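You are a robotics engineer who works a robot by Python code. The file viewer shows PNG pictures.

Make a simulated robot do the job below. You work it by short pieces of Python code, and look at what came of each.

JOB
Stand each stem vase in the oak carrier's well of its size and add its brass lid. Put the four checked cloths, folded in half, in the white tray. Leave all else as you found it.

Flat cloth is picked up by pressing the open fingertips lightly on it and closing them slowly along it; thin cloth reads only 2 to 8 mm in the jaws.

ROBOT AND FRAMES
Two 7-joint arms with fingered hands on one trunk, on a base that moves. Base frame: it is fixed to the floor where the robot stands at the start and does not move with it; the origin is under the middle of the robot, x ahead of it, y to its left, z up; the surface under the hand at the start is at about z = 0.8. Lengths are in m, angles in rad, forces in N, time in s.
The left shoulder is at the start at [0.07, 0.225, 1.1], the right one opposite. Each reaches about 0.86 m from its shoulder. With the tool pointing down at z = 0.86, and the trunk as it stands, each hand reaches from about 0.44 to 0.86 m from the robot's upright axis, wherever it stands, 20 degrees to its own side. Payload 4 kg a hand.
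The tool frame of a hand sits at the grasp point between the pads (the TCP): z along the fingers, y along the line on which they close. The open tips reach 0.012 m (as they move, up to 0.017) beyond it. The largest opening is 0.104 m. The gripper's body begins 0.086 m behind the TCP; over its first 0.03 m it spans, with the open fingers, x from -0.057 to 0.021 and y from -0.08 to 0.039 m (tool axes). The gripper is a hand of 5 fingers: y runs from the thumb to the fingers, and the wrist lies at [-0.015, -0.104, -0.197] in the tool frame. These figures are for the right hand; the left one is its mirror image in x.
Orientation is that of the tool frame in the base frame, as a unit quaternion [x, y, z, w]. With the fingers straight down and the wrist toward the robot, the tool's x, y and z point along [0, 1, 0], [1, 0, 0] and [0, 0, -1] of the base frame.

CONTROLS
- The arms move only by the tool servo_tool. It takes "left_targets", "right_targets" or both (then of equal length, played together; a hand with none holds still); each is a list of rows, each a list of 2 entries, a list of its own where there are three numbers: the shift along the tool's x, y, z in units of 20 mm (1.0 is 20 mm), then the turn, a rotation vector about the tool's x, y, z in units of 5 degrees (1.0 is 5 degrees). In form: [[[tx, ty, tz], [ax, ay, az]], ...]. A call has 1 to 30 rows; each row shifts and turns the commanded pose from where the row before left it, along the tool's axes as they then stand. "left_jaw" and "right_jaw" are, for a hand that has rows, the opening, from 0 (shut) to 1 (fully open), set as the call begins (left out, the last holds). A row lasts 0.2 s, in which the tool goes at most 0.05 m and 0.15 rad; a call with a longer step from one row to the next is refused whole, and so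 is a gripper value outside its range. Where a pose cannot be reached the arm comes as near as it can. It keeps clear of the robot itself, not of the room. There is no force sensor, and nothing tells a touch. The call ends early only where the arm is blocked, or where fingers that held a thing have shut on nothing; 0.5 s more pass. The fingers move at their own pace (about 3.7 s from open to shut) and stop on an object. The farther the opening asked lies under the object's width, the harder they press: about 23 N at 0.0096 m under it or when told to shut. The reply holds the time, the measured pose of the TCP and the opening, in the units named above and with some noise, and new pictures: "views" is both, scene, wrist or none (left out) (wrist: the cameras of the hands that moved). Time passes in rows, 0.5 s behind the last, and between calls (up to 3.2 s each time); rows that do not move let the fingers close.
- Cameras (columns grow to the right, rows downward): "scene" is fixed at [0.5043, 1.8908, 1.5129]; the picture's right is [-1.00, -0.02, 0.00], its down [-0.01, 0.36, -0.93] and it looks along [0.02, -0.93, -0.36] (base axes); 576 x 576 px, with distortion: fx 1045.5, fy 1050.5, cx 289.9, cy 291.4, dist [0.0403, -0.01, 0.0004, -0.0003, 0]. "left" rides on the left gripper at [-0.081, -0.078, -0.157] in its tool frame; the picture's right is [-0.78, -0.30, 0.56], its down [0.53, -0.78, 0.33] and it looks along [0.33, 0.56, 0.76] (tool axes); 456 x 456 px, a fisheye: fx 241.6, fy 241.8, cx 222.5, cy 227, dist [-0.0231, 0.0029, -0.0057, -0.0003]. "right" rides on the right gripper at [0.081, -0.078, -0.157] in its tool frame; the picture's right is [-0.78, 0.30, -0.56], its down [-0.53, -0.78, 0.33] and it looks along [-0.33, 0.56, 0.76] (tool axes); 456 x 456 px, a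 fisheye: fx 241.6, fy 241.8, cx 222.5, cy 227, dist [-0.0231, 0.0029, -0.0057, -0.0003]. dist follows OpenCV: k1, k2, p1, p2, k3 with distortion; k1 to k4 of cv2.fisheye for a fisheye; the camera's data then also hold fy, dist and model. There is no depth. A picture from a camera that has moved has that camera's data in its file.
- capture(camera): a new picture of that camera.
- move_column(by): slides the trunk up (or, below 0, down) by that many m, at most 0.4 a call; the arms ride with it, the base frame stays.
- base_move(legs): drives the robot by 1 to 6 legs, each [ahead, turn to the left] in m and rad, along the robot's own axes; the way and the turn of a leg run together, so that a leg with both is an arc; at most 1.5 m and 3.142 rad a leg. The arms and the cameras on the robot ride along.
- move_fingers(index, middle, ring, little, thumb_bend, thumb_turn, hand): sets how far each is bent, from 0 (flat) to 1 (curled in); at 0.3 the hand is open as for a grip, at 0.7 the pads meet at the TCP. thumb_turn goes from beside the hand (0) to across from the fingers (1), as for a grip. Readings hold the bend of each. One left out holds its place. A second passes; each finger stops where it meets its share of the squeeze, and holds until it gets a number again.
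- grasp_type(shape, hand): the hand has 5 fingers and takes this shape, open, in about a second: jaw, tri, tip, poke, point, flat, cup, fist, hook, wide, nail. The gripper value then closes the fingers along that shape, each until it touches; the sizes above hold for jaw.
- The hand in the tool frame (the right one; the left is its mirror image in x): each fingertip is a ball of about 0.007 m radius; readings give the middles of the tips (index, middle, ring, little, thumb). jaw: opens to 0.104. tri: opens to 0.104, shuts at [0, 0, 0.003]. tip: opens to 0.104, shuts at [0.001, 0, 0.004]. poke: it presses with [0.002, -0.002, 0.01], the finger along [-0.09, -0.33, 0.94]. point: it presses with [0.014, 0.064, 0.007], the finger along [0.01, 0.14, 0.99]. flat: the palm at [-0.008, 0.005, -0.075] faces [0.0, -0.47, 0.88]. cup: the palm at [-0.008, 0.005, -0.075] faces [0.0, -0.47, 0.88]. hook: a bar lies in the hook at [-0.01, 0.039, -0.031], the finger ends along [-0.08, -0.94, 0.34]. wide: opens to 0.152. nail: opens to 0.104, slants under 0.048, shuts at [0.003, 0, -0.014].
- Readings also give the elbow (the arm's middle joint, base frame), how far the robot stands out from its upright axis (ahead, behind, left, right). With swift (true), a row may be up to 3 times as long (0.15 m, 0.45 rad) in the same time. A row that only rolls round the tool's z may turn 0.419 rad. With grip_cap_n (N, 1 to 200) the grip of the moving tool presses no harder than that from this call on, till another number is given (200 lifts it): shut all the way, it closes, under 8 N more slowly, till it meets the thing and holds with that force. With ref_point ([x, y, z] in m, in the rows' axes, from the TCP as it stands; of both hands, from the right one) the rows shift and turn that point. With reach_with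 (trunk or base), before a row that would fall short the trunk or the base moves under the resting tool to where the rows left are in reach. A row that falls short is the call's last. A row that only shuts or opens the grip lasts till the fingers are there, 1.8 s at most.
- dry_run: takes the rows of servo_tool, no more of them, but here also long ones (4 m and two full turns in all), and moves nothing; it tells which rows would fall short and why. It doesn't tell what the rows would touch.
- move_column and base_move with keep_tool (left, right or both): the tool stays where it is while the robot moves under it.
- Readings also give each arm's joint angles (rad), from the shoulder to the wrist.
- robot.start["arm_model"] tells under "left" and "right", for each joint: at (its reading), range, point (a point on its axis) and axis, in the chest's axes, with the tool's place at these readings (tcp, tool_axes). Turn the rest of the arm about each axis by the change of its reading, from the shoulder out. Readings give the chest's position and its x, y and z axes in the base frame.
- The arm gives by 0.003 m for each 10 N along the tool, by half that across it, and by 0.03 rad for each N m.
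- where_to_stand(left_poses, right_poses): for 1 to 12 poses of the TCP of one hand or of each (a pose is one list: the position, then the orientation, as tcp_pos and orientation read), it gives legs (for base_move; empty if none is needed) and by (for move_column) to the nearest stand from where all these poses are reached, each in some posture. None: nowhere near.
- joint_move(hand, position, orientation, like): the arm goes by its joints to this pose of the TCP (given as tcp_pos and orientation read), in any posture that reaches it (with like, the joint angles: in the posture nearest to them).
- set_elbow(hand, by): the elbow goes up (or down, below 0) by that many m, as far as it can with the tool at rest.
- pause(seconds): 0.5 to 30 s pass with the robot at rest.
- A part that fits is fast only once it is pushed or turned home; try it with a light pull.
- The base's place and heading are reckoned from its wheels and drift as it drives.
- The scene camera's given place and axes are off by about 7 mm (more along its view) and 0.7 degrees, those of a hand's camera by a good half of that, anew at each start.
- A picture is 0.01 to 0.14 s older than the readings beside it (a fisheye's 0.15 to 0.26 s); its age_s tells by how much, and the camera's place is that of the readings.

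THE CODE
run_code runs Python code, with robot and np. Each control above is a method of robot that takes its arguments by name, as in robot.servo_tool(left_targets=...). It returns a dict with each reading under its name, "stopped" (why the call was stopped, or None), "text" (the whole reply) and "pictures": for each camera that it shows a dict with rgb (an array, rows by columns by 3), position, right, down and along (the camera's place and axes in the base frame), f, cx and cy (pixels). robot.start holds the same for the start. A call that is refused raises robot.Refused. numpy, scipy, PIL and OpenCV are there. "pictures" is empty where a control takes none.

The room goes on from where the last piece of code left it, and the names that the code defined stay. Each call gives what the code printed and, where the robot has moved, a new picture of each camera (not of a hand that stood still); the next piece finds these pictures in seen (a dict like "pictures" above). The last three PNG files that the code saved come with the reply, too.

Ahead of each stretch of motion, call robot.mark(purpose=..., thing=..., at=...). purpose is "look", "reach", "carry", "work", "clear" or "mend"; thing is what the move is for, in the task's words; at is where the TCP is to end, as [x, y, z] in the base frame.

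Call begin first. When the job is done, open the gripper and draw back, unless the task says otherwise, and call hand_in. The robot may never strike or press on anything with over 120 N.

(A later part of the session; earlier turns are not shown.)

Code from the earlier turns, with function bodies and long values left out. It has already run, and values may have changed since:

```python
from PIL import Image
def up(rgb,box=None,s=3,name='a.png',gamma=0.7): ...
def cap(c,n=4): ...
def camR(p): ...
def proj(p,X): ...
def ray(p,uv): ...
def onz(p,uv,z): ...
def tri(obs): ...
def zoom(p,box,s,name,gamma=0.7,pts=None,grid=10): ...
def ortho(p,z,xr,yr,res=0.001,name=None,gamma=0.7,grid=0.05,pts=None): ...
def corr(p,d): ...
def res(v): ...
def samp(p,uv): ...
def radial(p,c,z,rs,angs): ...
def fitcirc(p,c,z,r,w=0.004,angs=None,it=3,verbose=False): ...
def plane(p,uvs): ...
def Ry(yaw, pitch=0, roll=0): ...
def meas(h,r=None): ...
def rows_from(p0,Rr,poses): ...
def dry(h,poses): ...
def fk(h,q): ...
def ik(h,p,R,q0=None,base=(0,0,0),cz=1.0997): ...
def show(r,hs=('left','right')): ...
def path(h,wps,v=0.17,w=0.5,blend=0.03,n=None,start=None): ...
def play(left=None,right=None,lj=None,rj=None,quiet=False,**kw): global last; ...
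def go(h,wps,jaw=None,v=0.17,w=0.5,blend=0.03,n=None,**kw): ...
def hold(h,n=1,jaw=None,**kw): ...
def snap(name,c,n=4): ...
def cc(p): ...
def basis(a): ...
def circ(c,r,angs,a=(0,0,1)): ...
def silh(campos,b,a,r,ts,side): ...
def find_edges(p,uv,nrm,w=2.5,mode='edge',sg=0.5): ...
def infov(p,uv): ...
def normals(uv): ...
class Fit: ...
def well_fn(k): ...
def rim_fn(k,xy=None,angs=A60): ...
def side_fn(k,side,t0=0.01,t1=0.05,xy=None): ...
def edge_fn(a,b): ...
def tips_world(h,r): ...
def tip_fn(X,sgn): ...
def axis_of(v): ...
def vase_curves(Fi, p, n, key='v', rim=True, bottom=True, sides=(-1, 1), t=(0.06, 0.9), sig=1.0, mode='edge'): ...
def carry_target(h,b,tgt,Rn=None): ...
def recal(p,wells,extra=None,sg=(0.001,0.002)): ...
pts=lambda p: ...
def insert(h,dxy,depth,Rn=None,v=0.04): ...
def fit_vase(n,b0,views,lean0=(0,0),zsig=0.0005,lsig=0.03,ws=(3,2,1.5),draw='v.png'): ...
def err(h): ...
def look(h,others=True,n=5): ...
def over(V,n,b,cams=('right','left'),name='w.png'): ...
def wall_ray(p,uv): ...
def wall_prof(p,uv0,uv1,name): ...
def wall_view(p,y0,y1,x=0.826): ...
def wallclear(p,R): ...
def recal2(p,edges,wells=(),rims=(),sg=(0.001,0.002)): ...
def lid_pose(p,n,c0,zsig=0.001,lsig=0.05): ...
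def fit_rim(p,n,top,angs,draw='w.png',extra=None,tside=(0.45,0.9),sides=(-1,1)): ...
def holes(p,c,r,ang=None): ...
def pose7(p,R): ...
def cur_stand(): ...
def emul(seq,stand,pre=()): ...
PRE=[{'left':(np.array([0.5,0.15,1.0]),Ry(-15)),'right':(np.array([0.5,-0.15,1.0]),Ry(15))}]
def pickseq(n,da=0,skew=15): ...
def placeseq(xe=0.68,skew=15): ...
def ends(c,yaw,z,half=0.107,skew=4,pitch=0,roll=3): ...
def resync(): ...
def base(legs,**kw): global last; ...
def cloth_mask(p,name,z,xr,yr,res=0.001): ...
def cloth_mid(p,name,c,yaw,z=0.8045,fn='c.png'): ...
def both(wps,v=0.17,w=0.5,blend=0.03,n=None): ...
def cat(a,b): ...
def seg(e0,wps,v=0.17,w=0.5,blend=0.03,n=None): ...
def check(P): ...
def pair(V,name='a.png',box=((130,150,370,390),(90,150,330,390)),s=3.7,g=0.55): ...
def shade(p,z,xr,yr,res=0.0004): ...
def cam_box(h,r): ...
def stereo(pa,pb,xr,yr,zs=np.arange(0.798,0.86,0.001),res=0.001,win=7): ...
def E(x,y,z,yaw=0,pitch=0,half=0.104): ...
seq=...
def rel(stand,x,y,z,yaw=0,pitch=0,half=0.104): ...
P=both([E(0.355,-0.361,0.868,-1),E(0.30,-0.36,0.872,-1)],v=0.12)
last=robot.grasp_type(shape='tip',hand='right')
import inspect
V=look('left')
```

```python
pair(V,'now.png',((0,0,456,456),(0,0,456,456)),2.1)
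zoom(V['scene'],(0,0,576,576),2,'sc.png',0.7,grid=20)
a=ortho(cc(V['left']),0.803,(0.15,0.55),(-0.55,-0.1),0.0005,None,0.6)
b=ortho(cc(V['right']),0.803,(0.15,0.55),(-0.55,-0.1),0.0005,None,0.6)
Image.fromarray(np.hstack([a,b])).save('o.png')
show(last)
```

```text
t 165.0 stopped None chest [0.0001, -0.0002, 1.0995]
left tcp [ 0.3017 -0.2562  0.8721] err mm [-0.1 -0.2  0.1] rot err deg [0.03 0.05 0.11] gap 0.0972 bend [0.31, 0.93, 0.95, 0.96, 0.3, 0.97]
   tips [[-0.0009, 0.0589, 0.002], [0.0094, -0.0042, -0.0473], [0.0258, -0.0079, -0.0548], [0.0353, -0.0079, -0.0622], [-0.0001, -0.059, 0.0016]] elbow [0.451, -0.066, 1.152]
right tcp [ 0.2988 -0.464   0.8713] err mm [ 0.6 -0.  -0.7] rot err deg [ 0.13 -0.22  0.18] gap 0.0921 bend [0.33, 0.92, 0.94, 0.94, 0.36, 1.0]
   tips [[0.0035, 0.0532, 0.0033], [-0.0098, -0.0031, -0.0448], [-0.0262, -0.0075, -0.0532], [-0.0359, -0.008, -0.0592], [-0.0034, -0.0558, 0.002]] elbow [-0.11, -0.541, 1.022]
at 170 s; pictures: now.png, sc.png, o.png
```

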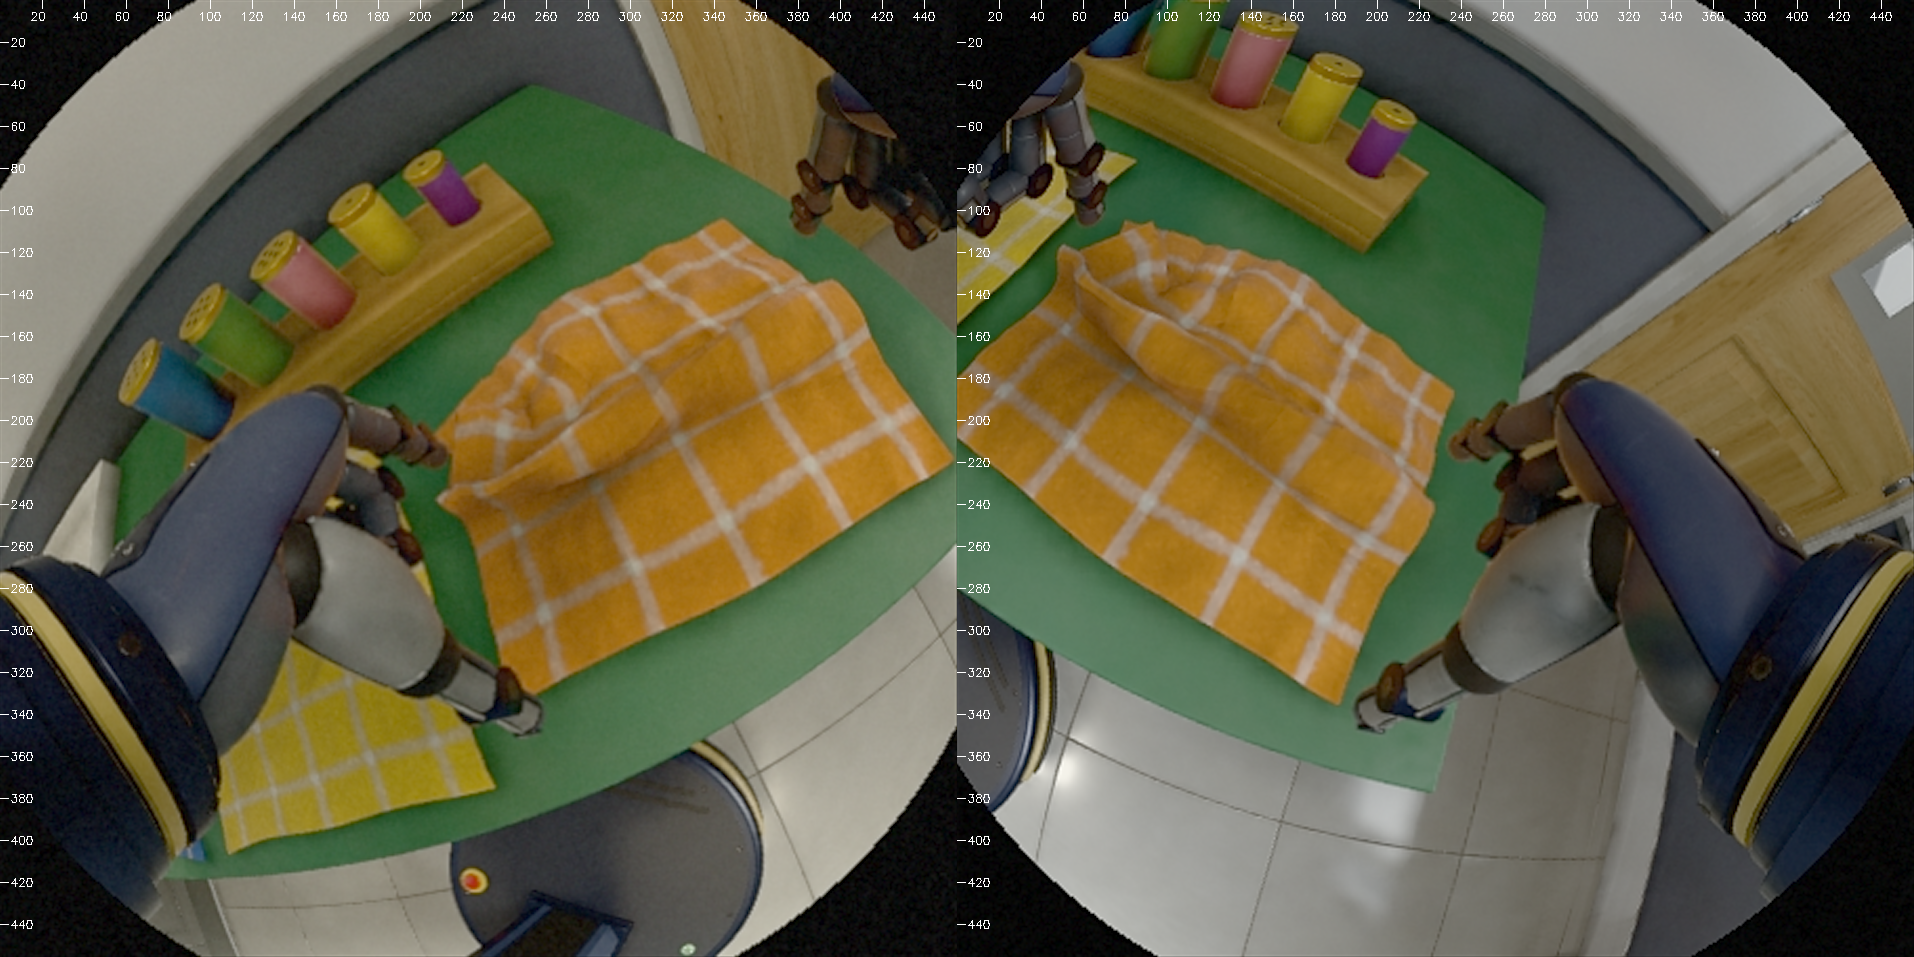

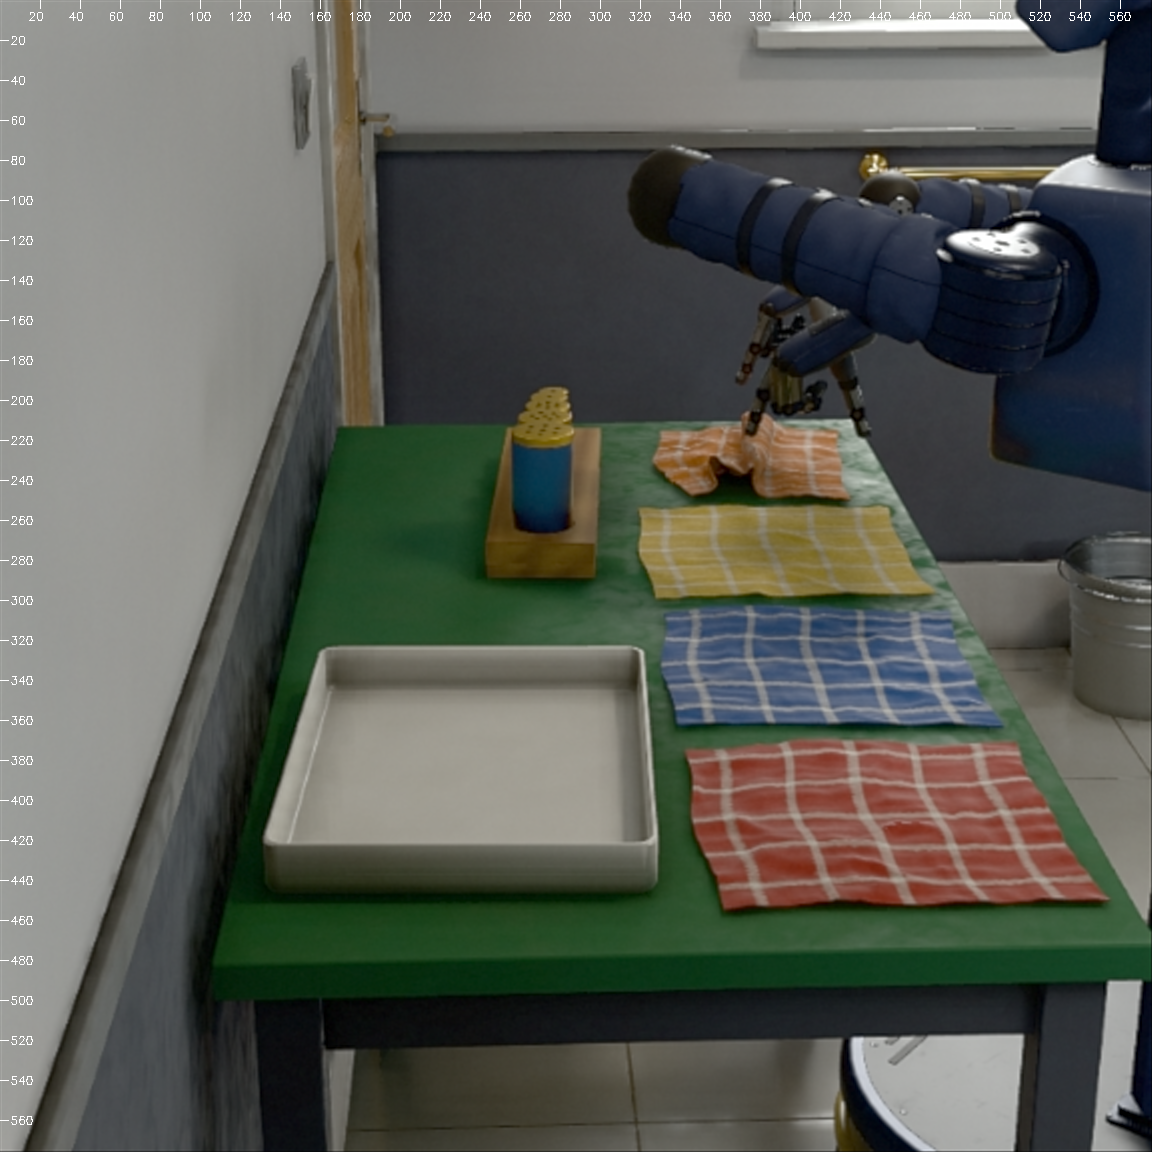

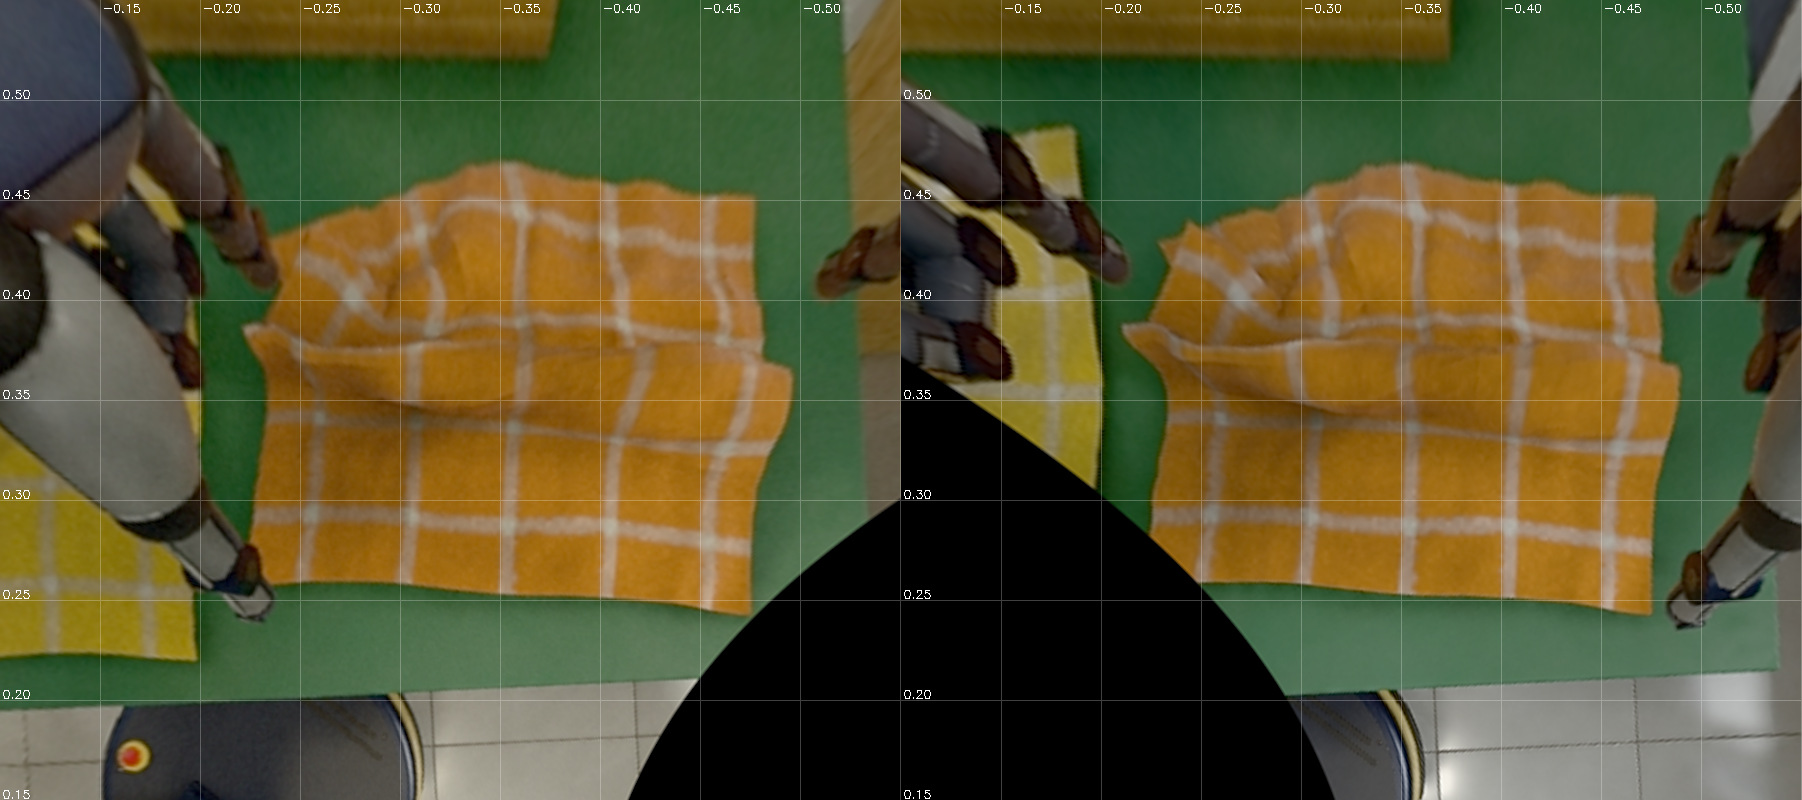

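```python
YO=-3.6;cy=-0.352
robot.mark(purpose='mend',thing='orange checked cloth',at=[0.300,-0.248,0.811])
P=both([E(0.300,cy,0.835,YO),E(0.300,cy,0.8115,YO)],v=0.06,blend=0.015)
print(len(P['left']))
if check(P):
    play(**P,lj=0.58,rj=0.58)
V=look('left');pair(V,'now.png')
```

```text
8
t 172.7 stopped None chest [-0.0002, 0.0003, 1.0997]
left tcp [ 0.3069 -0.2483  0.8124] err mm [ 0.4 -0.1  0.9] rot err deg [ 0.11 -0.12  0.28] gap 0.0598 bend [0.46, 0.93, 0.95, 0.96, 0.48, 1.0]
   tips [[0.0004, 0.0368, 0.0042], [0.0094, -0.0042, -0.0473], [0.0243, -0.0074, -0.0553], [0.0353, -0.0079, -0.0622], [-0.0001, -0.0369, 0.0031]] elbow [0.455, -0.066, 1.116]
right tcp [ 0.2943 -0.4563  0.8122] err mm [ 0.8 -0.5  0.7] rot err deg [ 0.21 -0.21  0.27] gap 0.0615 bend [0.46, 0.93, 0.95, 0.96, 0.46, 1.0]
   tips [[0.0001, 0.0371, 0.0035], [-0.009, -0.0047, -0.0473], [-0.0249, -0.0067, -0.0551], [-0.0357, -0.0077, -0.0608], [-0.0008, -0.0389, 0.0033]] elbow [-0.118, -0.534, 1.0]
at 173 s; pictures: scene, right, left, now.png
```

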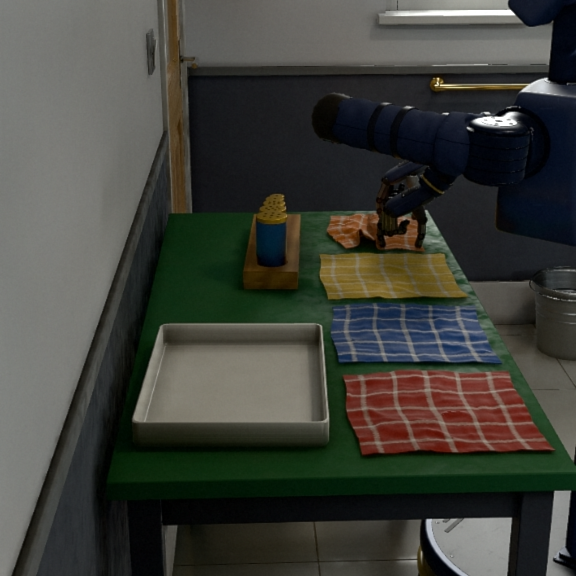

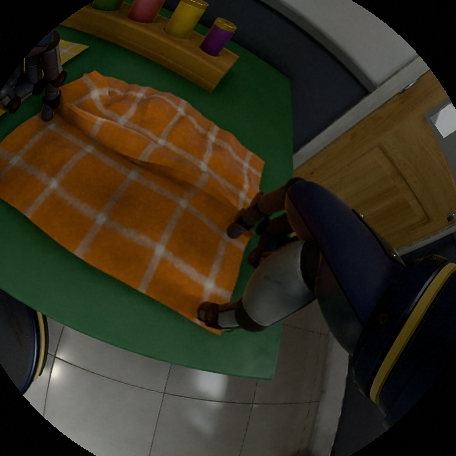

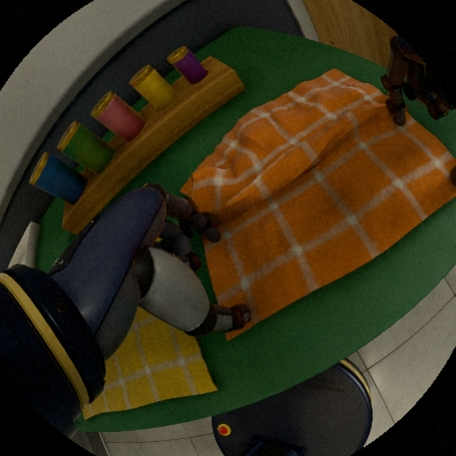

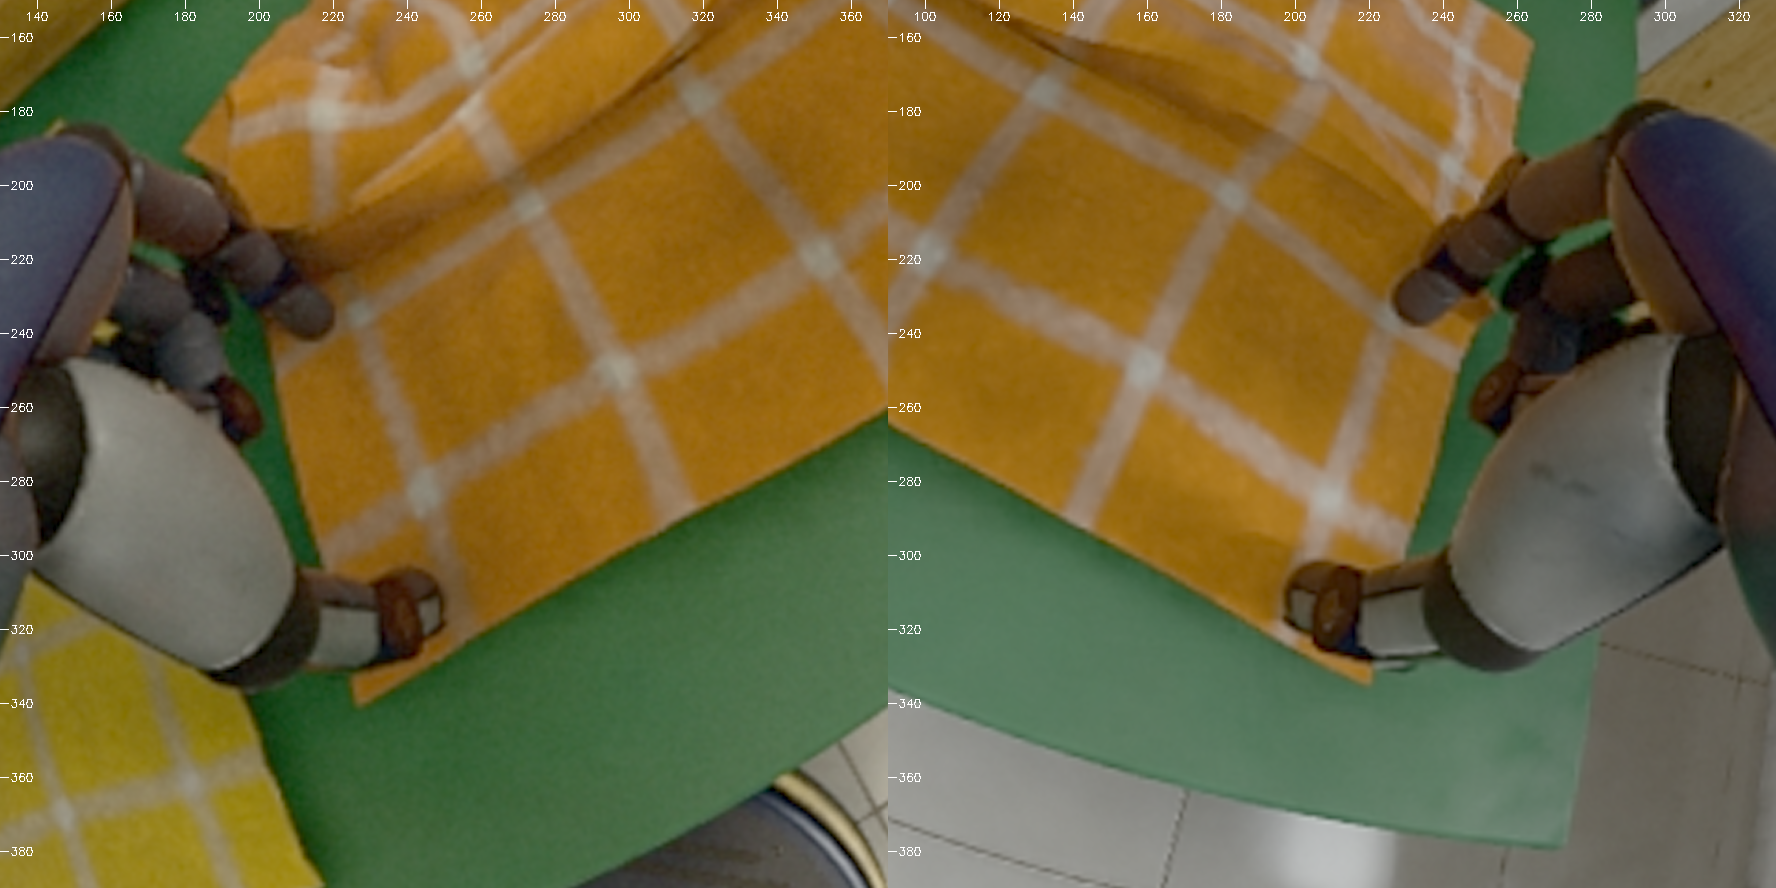

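```python
def gather(x,y,yaw,z=0.8100,d=0.027,n=10,extra=2,half=0.104):
    a=np.radians(yaw);seq=[E(x-d*(i/n)*np.cos(a),y-d*(i/n)*np.sin(a),z,yaw,0,half) for i in range(1,n+1)]
    seq+= [seq[-1]]*extra
    return {h:[e[h] for e in seq] for h in('left','right')}
P=gather(0.300,cy,YO)
if check(P):
    play(**P,lj=0,rj=0,grip_cap_n=12)
V=look('left');pair(V,'now.png')
```

```text
t 175.6 stopped None chest [-0.0009, 0.0008, 1.1005]
left tcp [ 0.2789 -0.2468  0.8123] err mm [-0.7 -0.3  2.3] rot err deg [-0.06 -0.12  0.2 ] gap 0.0371 bend [0.47, 0.93, 0.95, 0.96, 0.66, 1.0]
   tips [[0.0, 0.0365, 0.0039], [0.0094, -0.0042, -0.0473], [0.0243, -0.0074, -0.0553], [0.0353, -0.0079, -0.0622], [0.001, -0.0117, 0.0032]] elbow [0.44, -0.085, 1.112]
right tcp [ 0.2663 -0.4542  0.8125] err mm [-0.2 -0.1  2.5] rot err deg [ 0.21 -0.21  0.19] gap 0.0249 bend [0.55, 0.93, 0.95, 0.96, 0.67, 1.0]
   tips [[0.0004, 0.0268, 0.0036], [-0.0078, -0.0038, -0.0476], [-0.0249, -0.0067, -0.0551], [-0.0357, -0.0077, -0.0608], [0.0001, -0.0118, 0.0024]] elbow [-0.146, -0.532, 1.009]
at 176 s; pictures: scene, right, left, now.png
```

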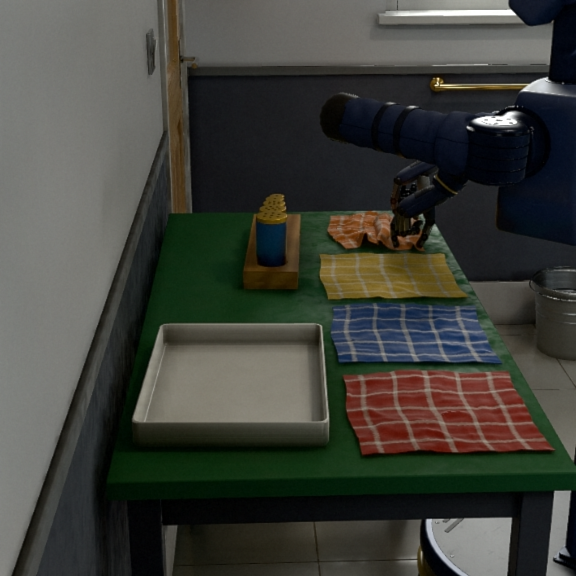

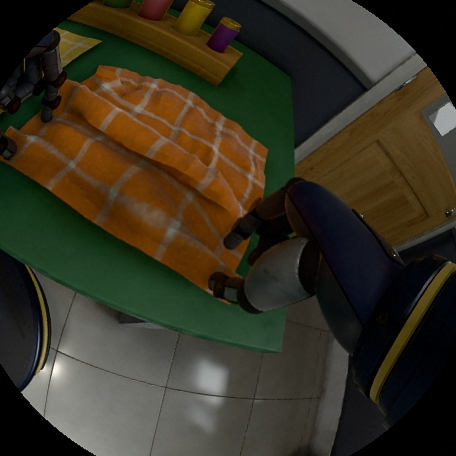

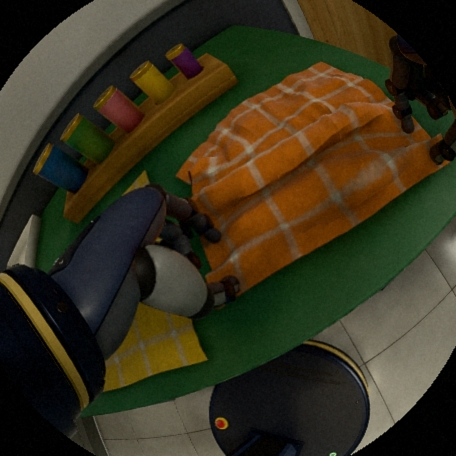

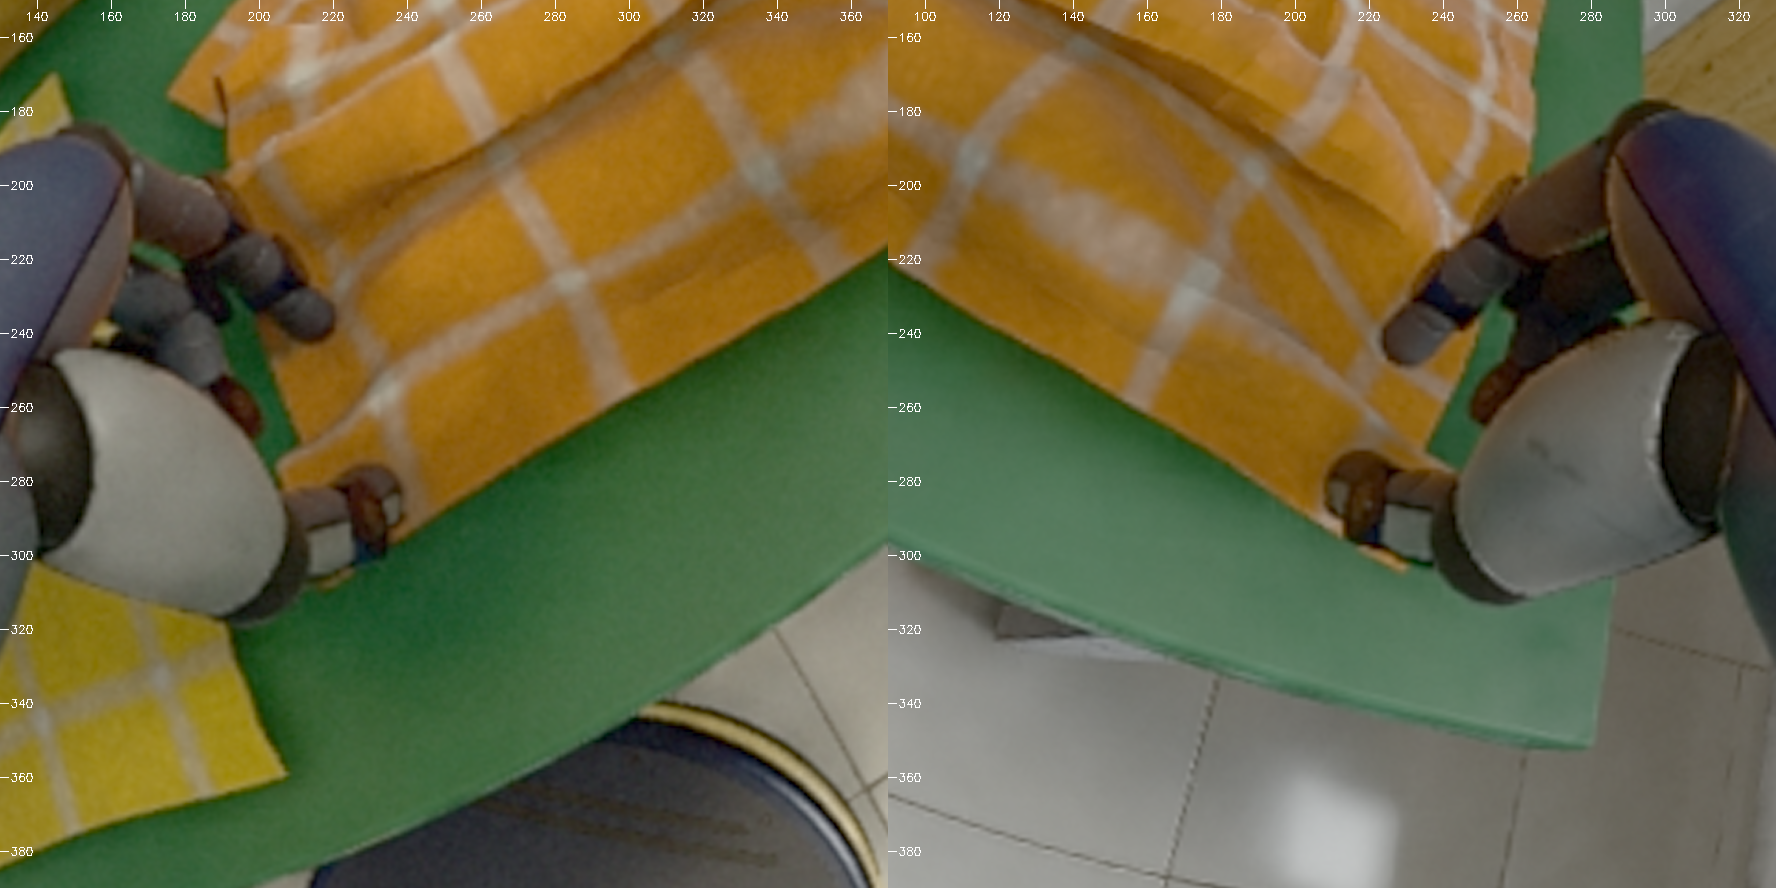

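```python
a=np.radians(YO);xe,ye=0.300-0.027*np.cos(a),cy-0.027*np.sin(a)
e=E(xe,ye,0.8108,YO);P={h:[e[h]]*7 for h in e}
play(**P,lj=0,rj=0,grip_cap_n=20)
V=look('left');pair(V,'now.png')
```

```text
t 177.5 stopped None chest [-0.0011, 0.0005, 1.1005]
left tcp [ 0.2779 -0.2469  0.8129] err mm [-1.7 -0.4  2.1] rot err deg [ 0.02 -0.2   0.2 ] gap 0.0168 bend [0.59, 1.0, 1.0, 1.0, 0.76, 1.0]
   tips [[-0.0018, 0.0206, 0.0024], [0.0088, -0.0032, -0.0585], [0.0245, -0.0054, -0.0652], [0.0365, -0.0056, -0.0703], [-0.0033, 0.0068, -0.0013]] elbow [0.439, -0.085, 1.112]
right tcp [ 0.266  -0.4538  0.8117] err mm [-0.5  0.3  0.9] rot err deg [ 0.13 -0.29  0.27] gap 0.0139 bend [0.66, 1.0, 1.0, 1.0, 0.74, 1.0]
   tips [[0.002, 0.0137, 0.003], [-0.0077, -0.0018, -0.0589], [-0.0246, -0.006, -0.0653], [-0.0375, -0.0059, -0.0701], [0.001, -0.0014, 0.0014]] elbow [-0.146, -0.532, 1.009]
at 177 s; pictures: scene, right, left, now.png
```

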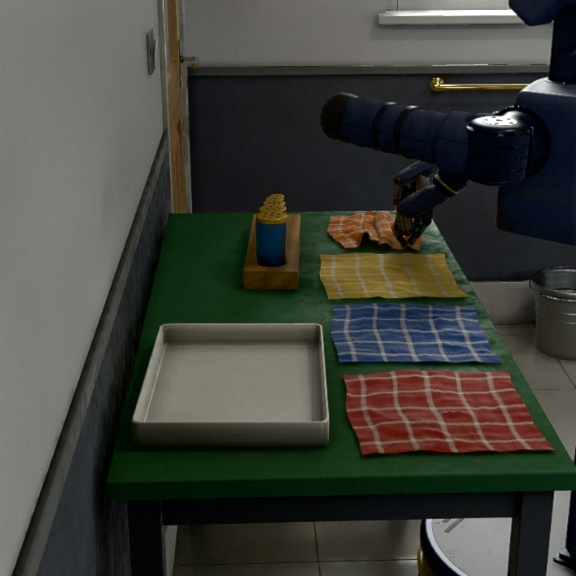

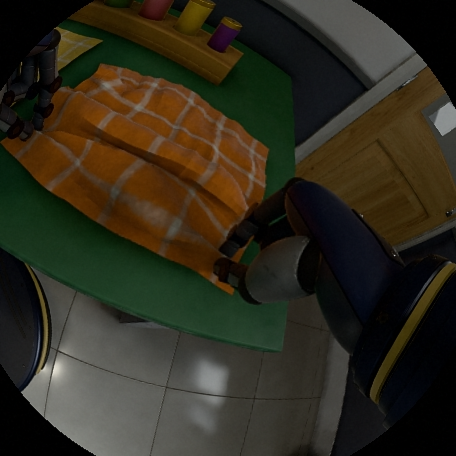

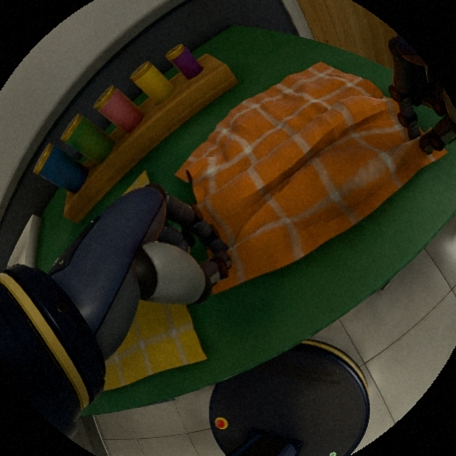

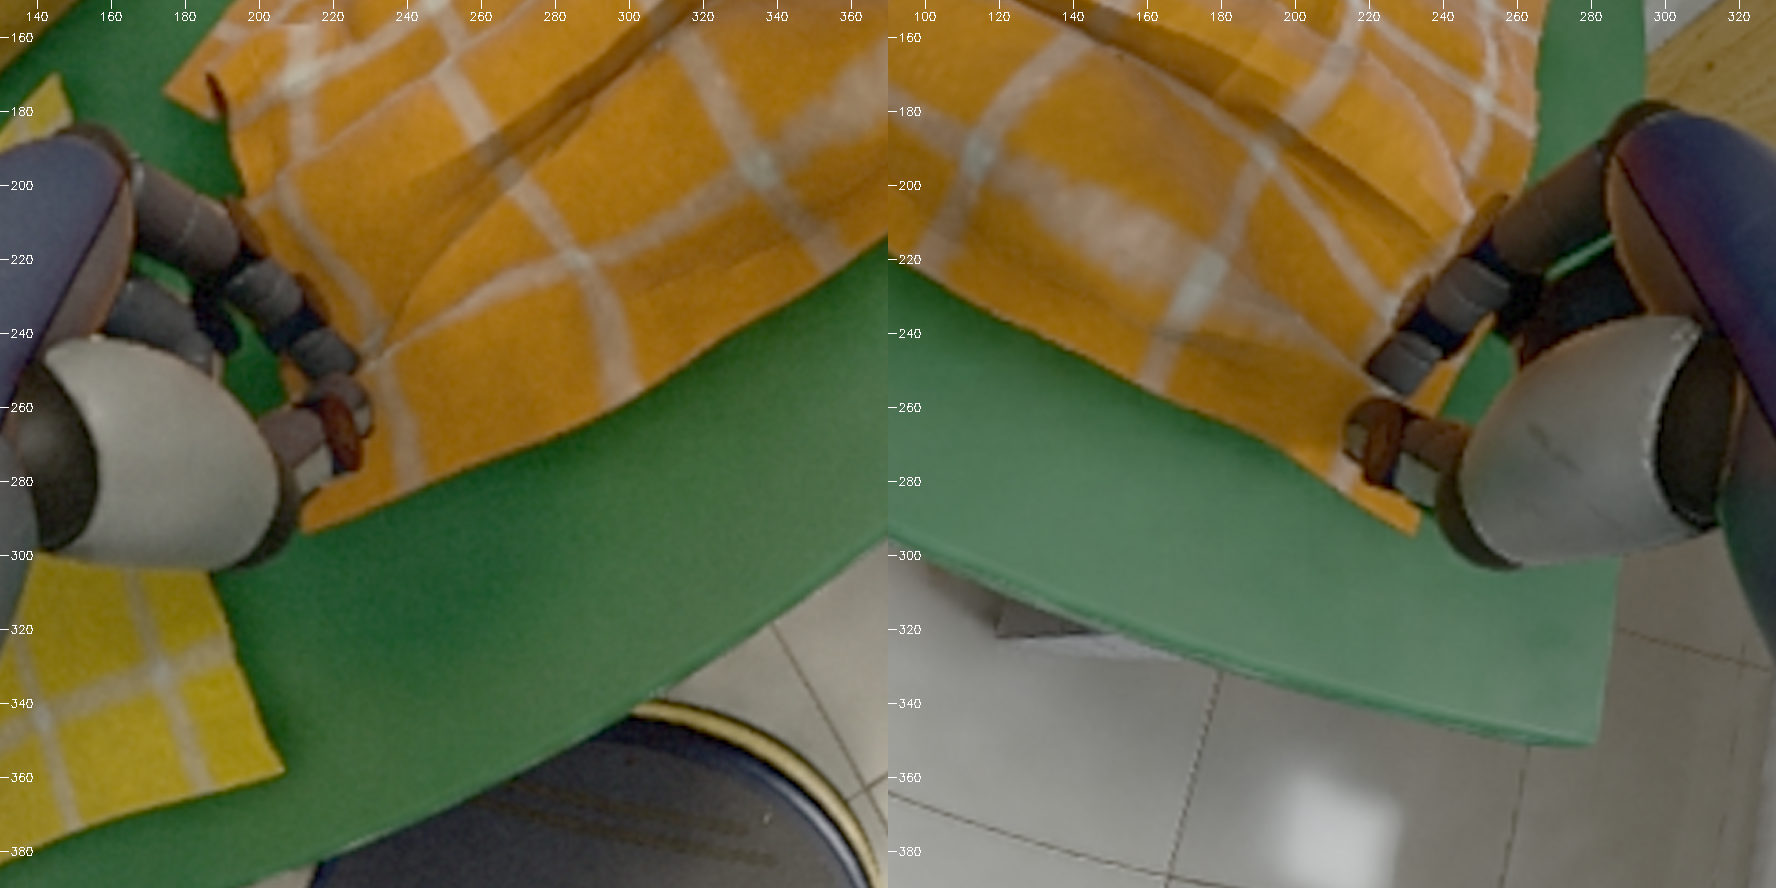

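```python
robot.mark(purpose='carry',thing='orange checked cloth',at=[0.29,-0.248,0.86])
P=both([E(xe,ye,0.825,YO),E(xe+0.012,ye,0.86,YO)],v=0.06,blend=0.01)
if check(P): play(**P)
V=look('left');pair(V,'now.png')
```

```text
t 179.2 stopped None chest [0.0001, -0.0001, 1.1005]
left tcp [ 0.2913 -0.2472  0.8596] err mm [-0.3 -0.7 -0.4] rot err deg [0.11 0.04 0.19] gap 0.0141 bend [0.58, 1.0, 1.0, 1.0, 0.72, 1.0]
   tips [[-0.0024, 0.0222, 0.0038], [0.0094, -0.002, -0.0591], [0.0253, -0.0039, -0.0642], [0.0372, -0.0062, -0.0715], [-0.003, 0.0083, -0.0019]] elbow [0.451, -0.069, 1.14]
right tcp [ 0.2786 -0.4547  0.8596] err mm [ 0.1 -0.6 -0.4] rot err deg [ 0.21 -0.21  0.19] gap 0.0137 bend [0.66, 1.0, 1.0, 1.0, 0.74, 1.0]
   tips [[0.002, 0.0137, 0.003], [-0.0077, -0.0018, -0.0589], [-0.0253, -0.0048, -0.0655], [-0.0375, -0.0059, -0.0701], [0.0011, 0.0001, 0.0009]] elbow [-0.131, -0.5371, 1.019]
at 179 s; pictures: scene, right, left, now.png
```

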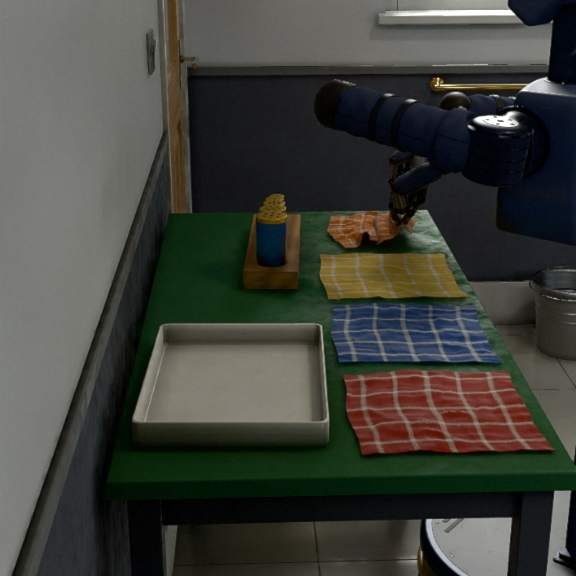

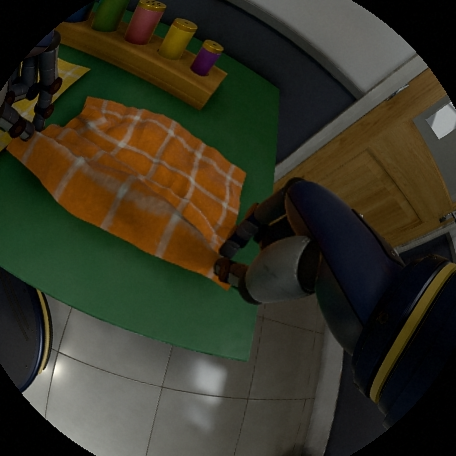

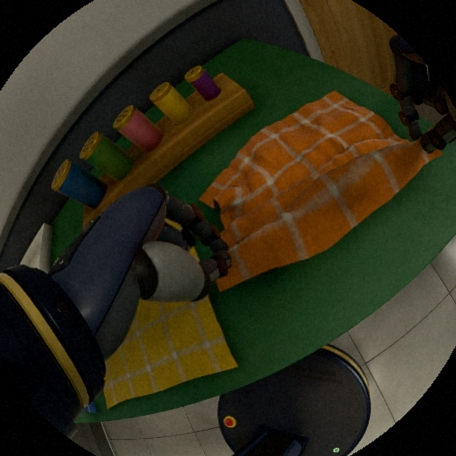

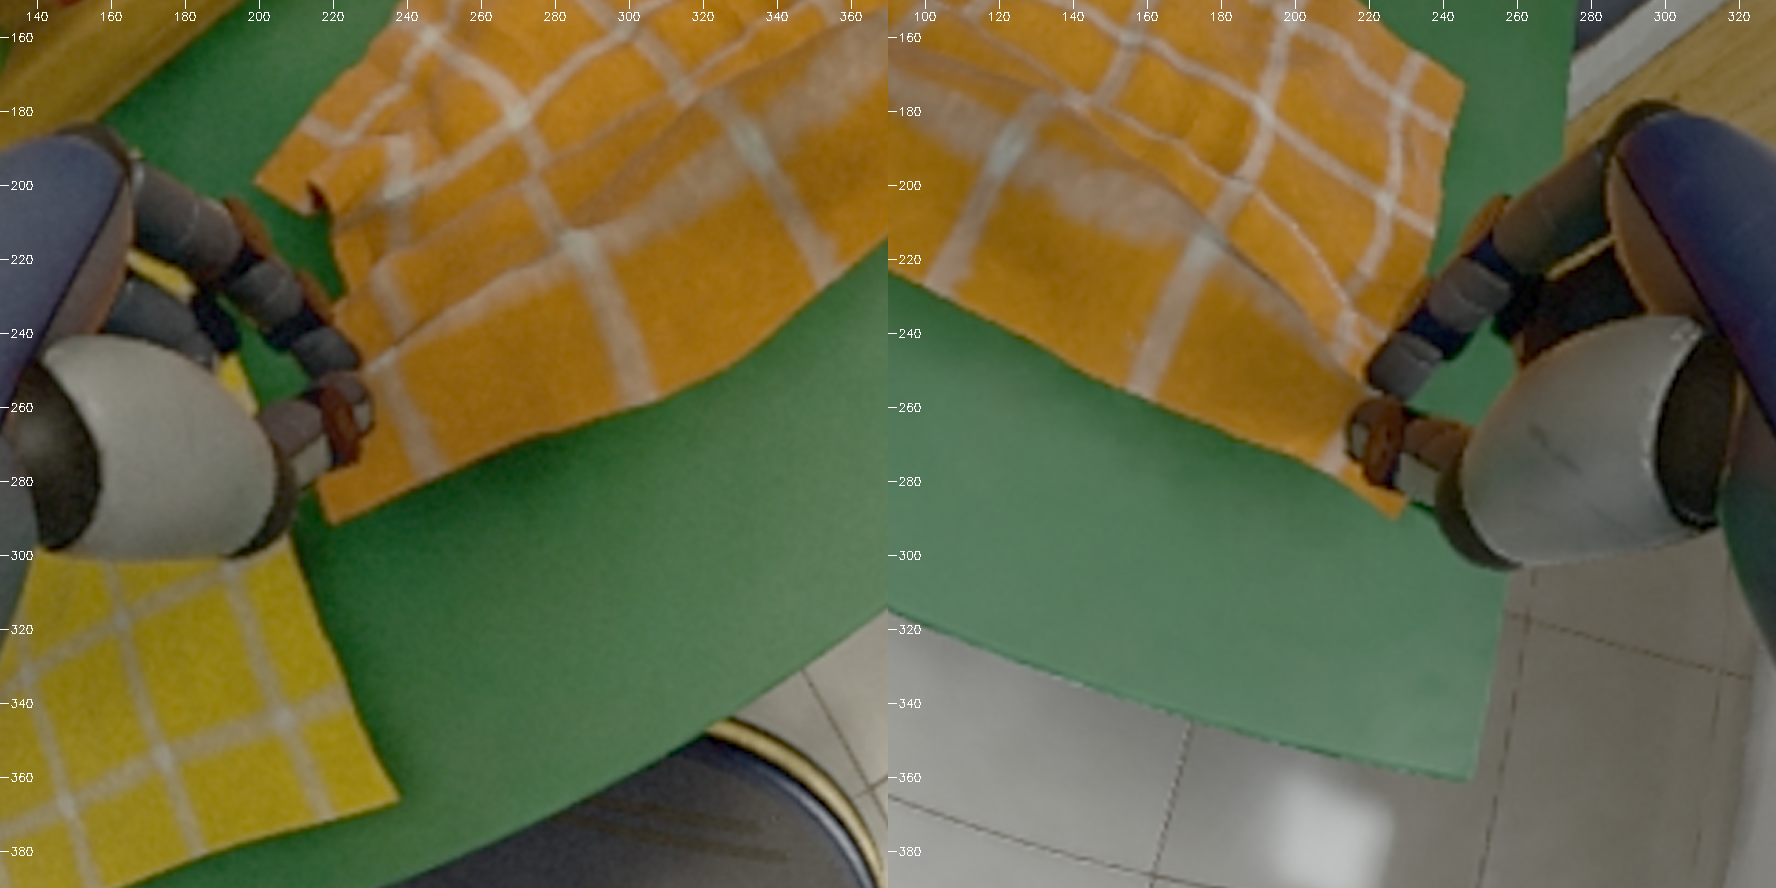

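```python
TY=0.448
def drape_seq(x0,pitch=20,ty=TY):
    return [E(x0-0.01,ty,1.07,1,pitch),E(x0+0.02,ty,1.015,1,pitch),E(x0+0.13,ty,0.905,1,pitch),E(x0+0.10,ty,0.885,1,pitch),E(x0+0.04,ty,0.83,1,pitch)]
lift=[E(0.32,-0.35,0.93,-4,3),E(0.37,-0.34,1.0,-12,10),rel(cur_stand(),0.48,0,1.07,0,15)]
print(check(both(lift)))
for st in [(0,0,20,1.1),(0,0,28,1.1),(0,0,36,1.1),(0.05,0.03,20,1.1),(0.05,0.03,28,1.1),(0.04,0.1,20,1.1),(0.03,0.21,10,1.1),(0,0.25,8,1.1)]:
    for pt in (20,35):
        print(st,pt,emul(drape_seq(0.60,pt),st,pre=lift)[:260])
```

```text
True
(0, 0, 20, 1.1) 20 left hand would fall short: row 6, 7 (row 6: the arm is stretched; short by 0.043 m and 0.0 rad; another posture of the arm reaches the last pose; with reach_with the rob | right hand would fall short: row 6, 7 (row 6: the arm would meet the robot's body; shor
(0, 0, 20, 1.1) 35 left hand would fall short: row 6 (row 6: the arm is stretched; short by 0.006 m and 0.0 rad; another posture of the arm reaches the last pose; with reach_with the robot  | right hand would fall short: row 6 (row 6: the arm would meet the robot's body; short b
(0, 0, 28, 1.1) 20 left hand would fall short: row 6, 7, 8 (row 6: the arm is stretched; short by 0.094 m and 0.0 rad; another posture of the arm reaches the last pose; with reach_with the 
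(0, 0, 28, 1.1) 35 left hand would fall short: row 6, 7 (row 6: the arm is stretched; short by 0.05 m and 0.0 rad; another posture of the arm reaches the last pose; with reach_with the robo
(0, 0, 36, 1.1) 20 left hand would fall short: row 6, 7, 8 (row 6: the arm is stretched; short by 0.151 m and 0.0 rad; no clear posture reaches the last pose from here; it does with the bas
(0, 0, 36, 1.1) 35 left hand would fall short: row 6, 7, 8 (row 6: the arm is stretched; short by 0.1 m and 0.0 rad; the last pose is in reach with the trunk moved by -0.05 m; with reach_wi
(0.05, 0.03, 20, 1.1) 20 OK
(0.05, 0.03, 20, 1.1) 35 OK
(0.05, 0.03, 28, 1.1) 20 OK
(0.05, 0.03, 28, 1.1) 35 OK
(0.04, 0.1, 20, 1.1) 20 OK
(0.04, 0.1, 20, 1.1) 35 OK
(0.03, 0.21, 10, 1.1) 20 OK
(0.03, 0.21, 10, 1.1) 35 OK
(0, 0.25, 8, 1.1) 20 OK
(0, 0.25, 8, 1.1) 35 OK
at 179 s; pictures: scene
```

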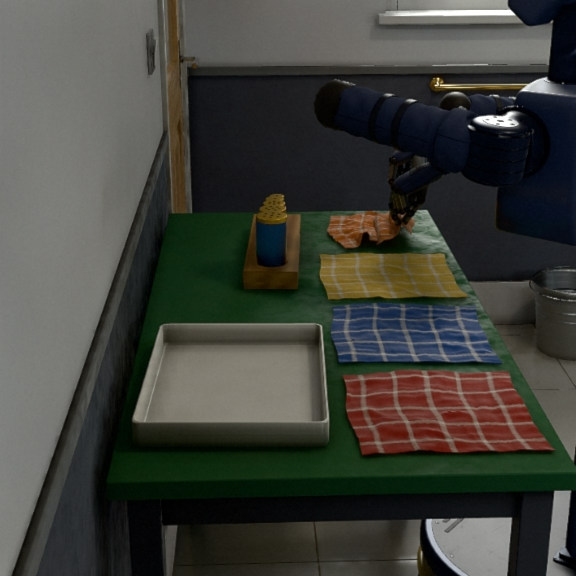

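```python
print(last['stands out'])
lift=[E(0.32,-0.35,0.93,-4,3),E(0.365,-0.335,1.0,-12,10),rel(cur_stand(),0.47,0,1.07,-8,15)]
robot.mark(purpose='carry',thing='orange checked cloth',at=[float(v) for v in lift[-1]['left'][0]])
P=both(lift,v=0.13,w=0.4)
print(len(P['left']))
if check(P): play(**P)
V=look('left');pair(V,'now.png',((0,0,456,456),(0,0,456,456)),2.1)
zoom(V['scene'],(240,60,500,320),4,'sc.png',0.7,grid=20);
```

```text
[0.56, 0.27, 0.31, 0.58]
17
t 183.3 stopped None chest [0.0002, -0.0001, 1.099]
left tcp [ 0.4455 -0.2163  1.0705] err mm [-0.6 -0.8  0.5] rot err deg [-0.07 -0.17 -0.18] gap 0.0141 bend [0.58, 1.0, 1.0, 1.0, 0.72, 1.0]
   tips [[-0.0024, 0.0222, 0.0038], [0.0094, -0.002, -0.0591], [0.0253, -0.0039, -0.0642], [0.0372, -0.0062, -0.0715], [-0.003, 0.0083, -0.0019]] elbow [0.493, 0.194, 1.226]
right tcp [ 0.2973 -0.3615  1.0693] err mm [ 0.2 -0.9 -0.7] rot err deg [ 0.12 -0.06  0.01] gap 0.0137 bend [0.66, 1.0, 1.0, 1.0, 0.74, 1.0]
   tips [[0.002, 0.0137, 0.003], [-0.0077, -0.0018, -0.0589], [-0.0253, -0.0048, -0.0655], [-0.0375, -0.0059, -0.0701], [0.0009, 0.0003, -0.0004]] elbow [0.019, -0.531, 1.15]
at 185 s; pictures: scene, right, left, now.png, sc.png
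```

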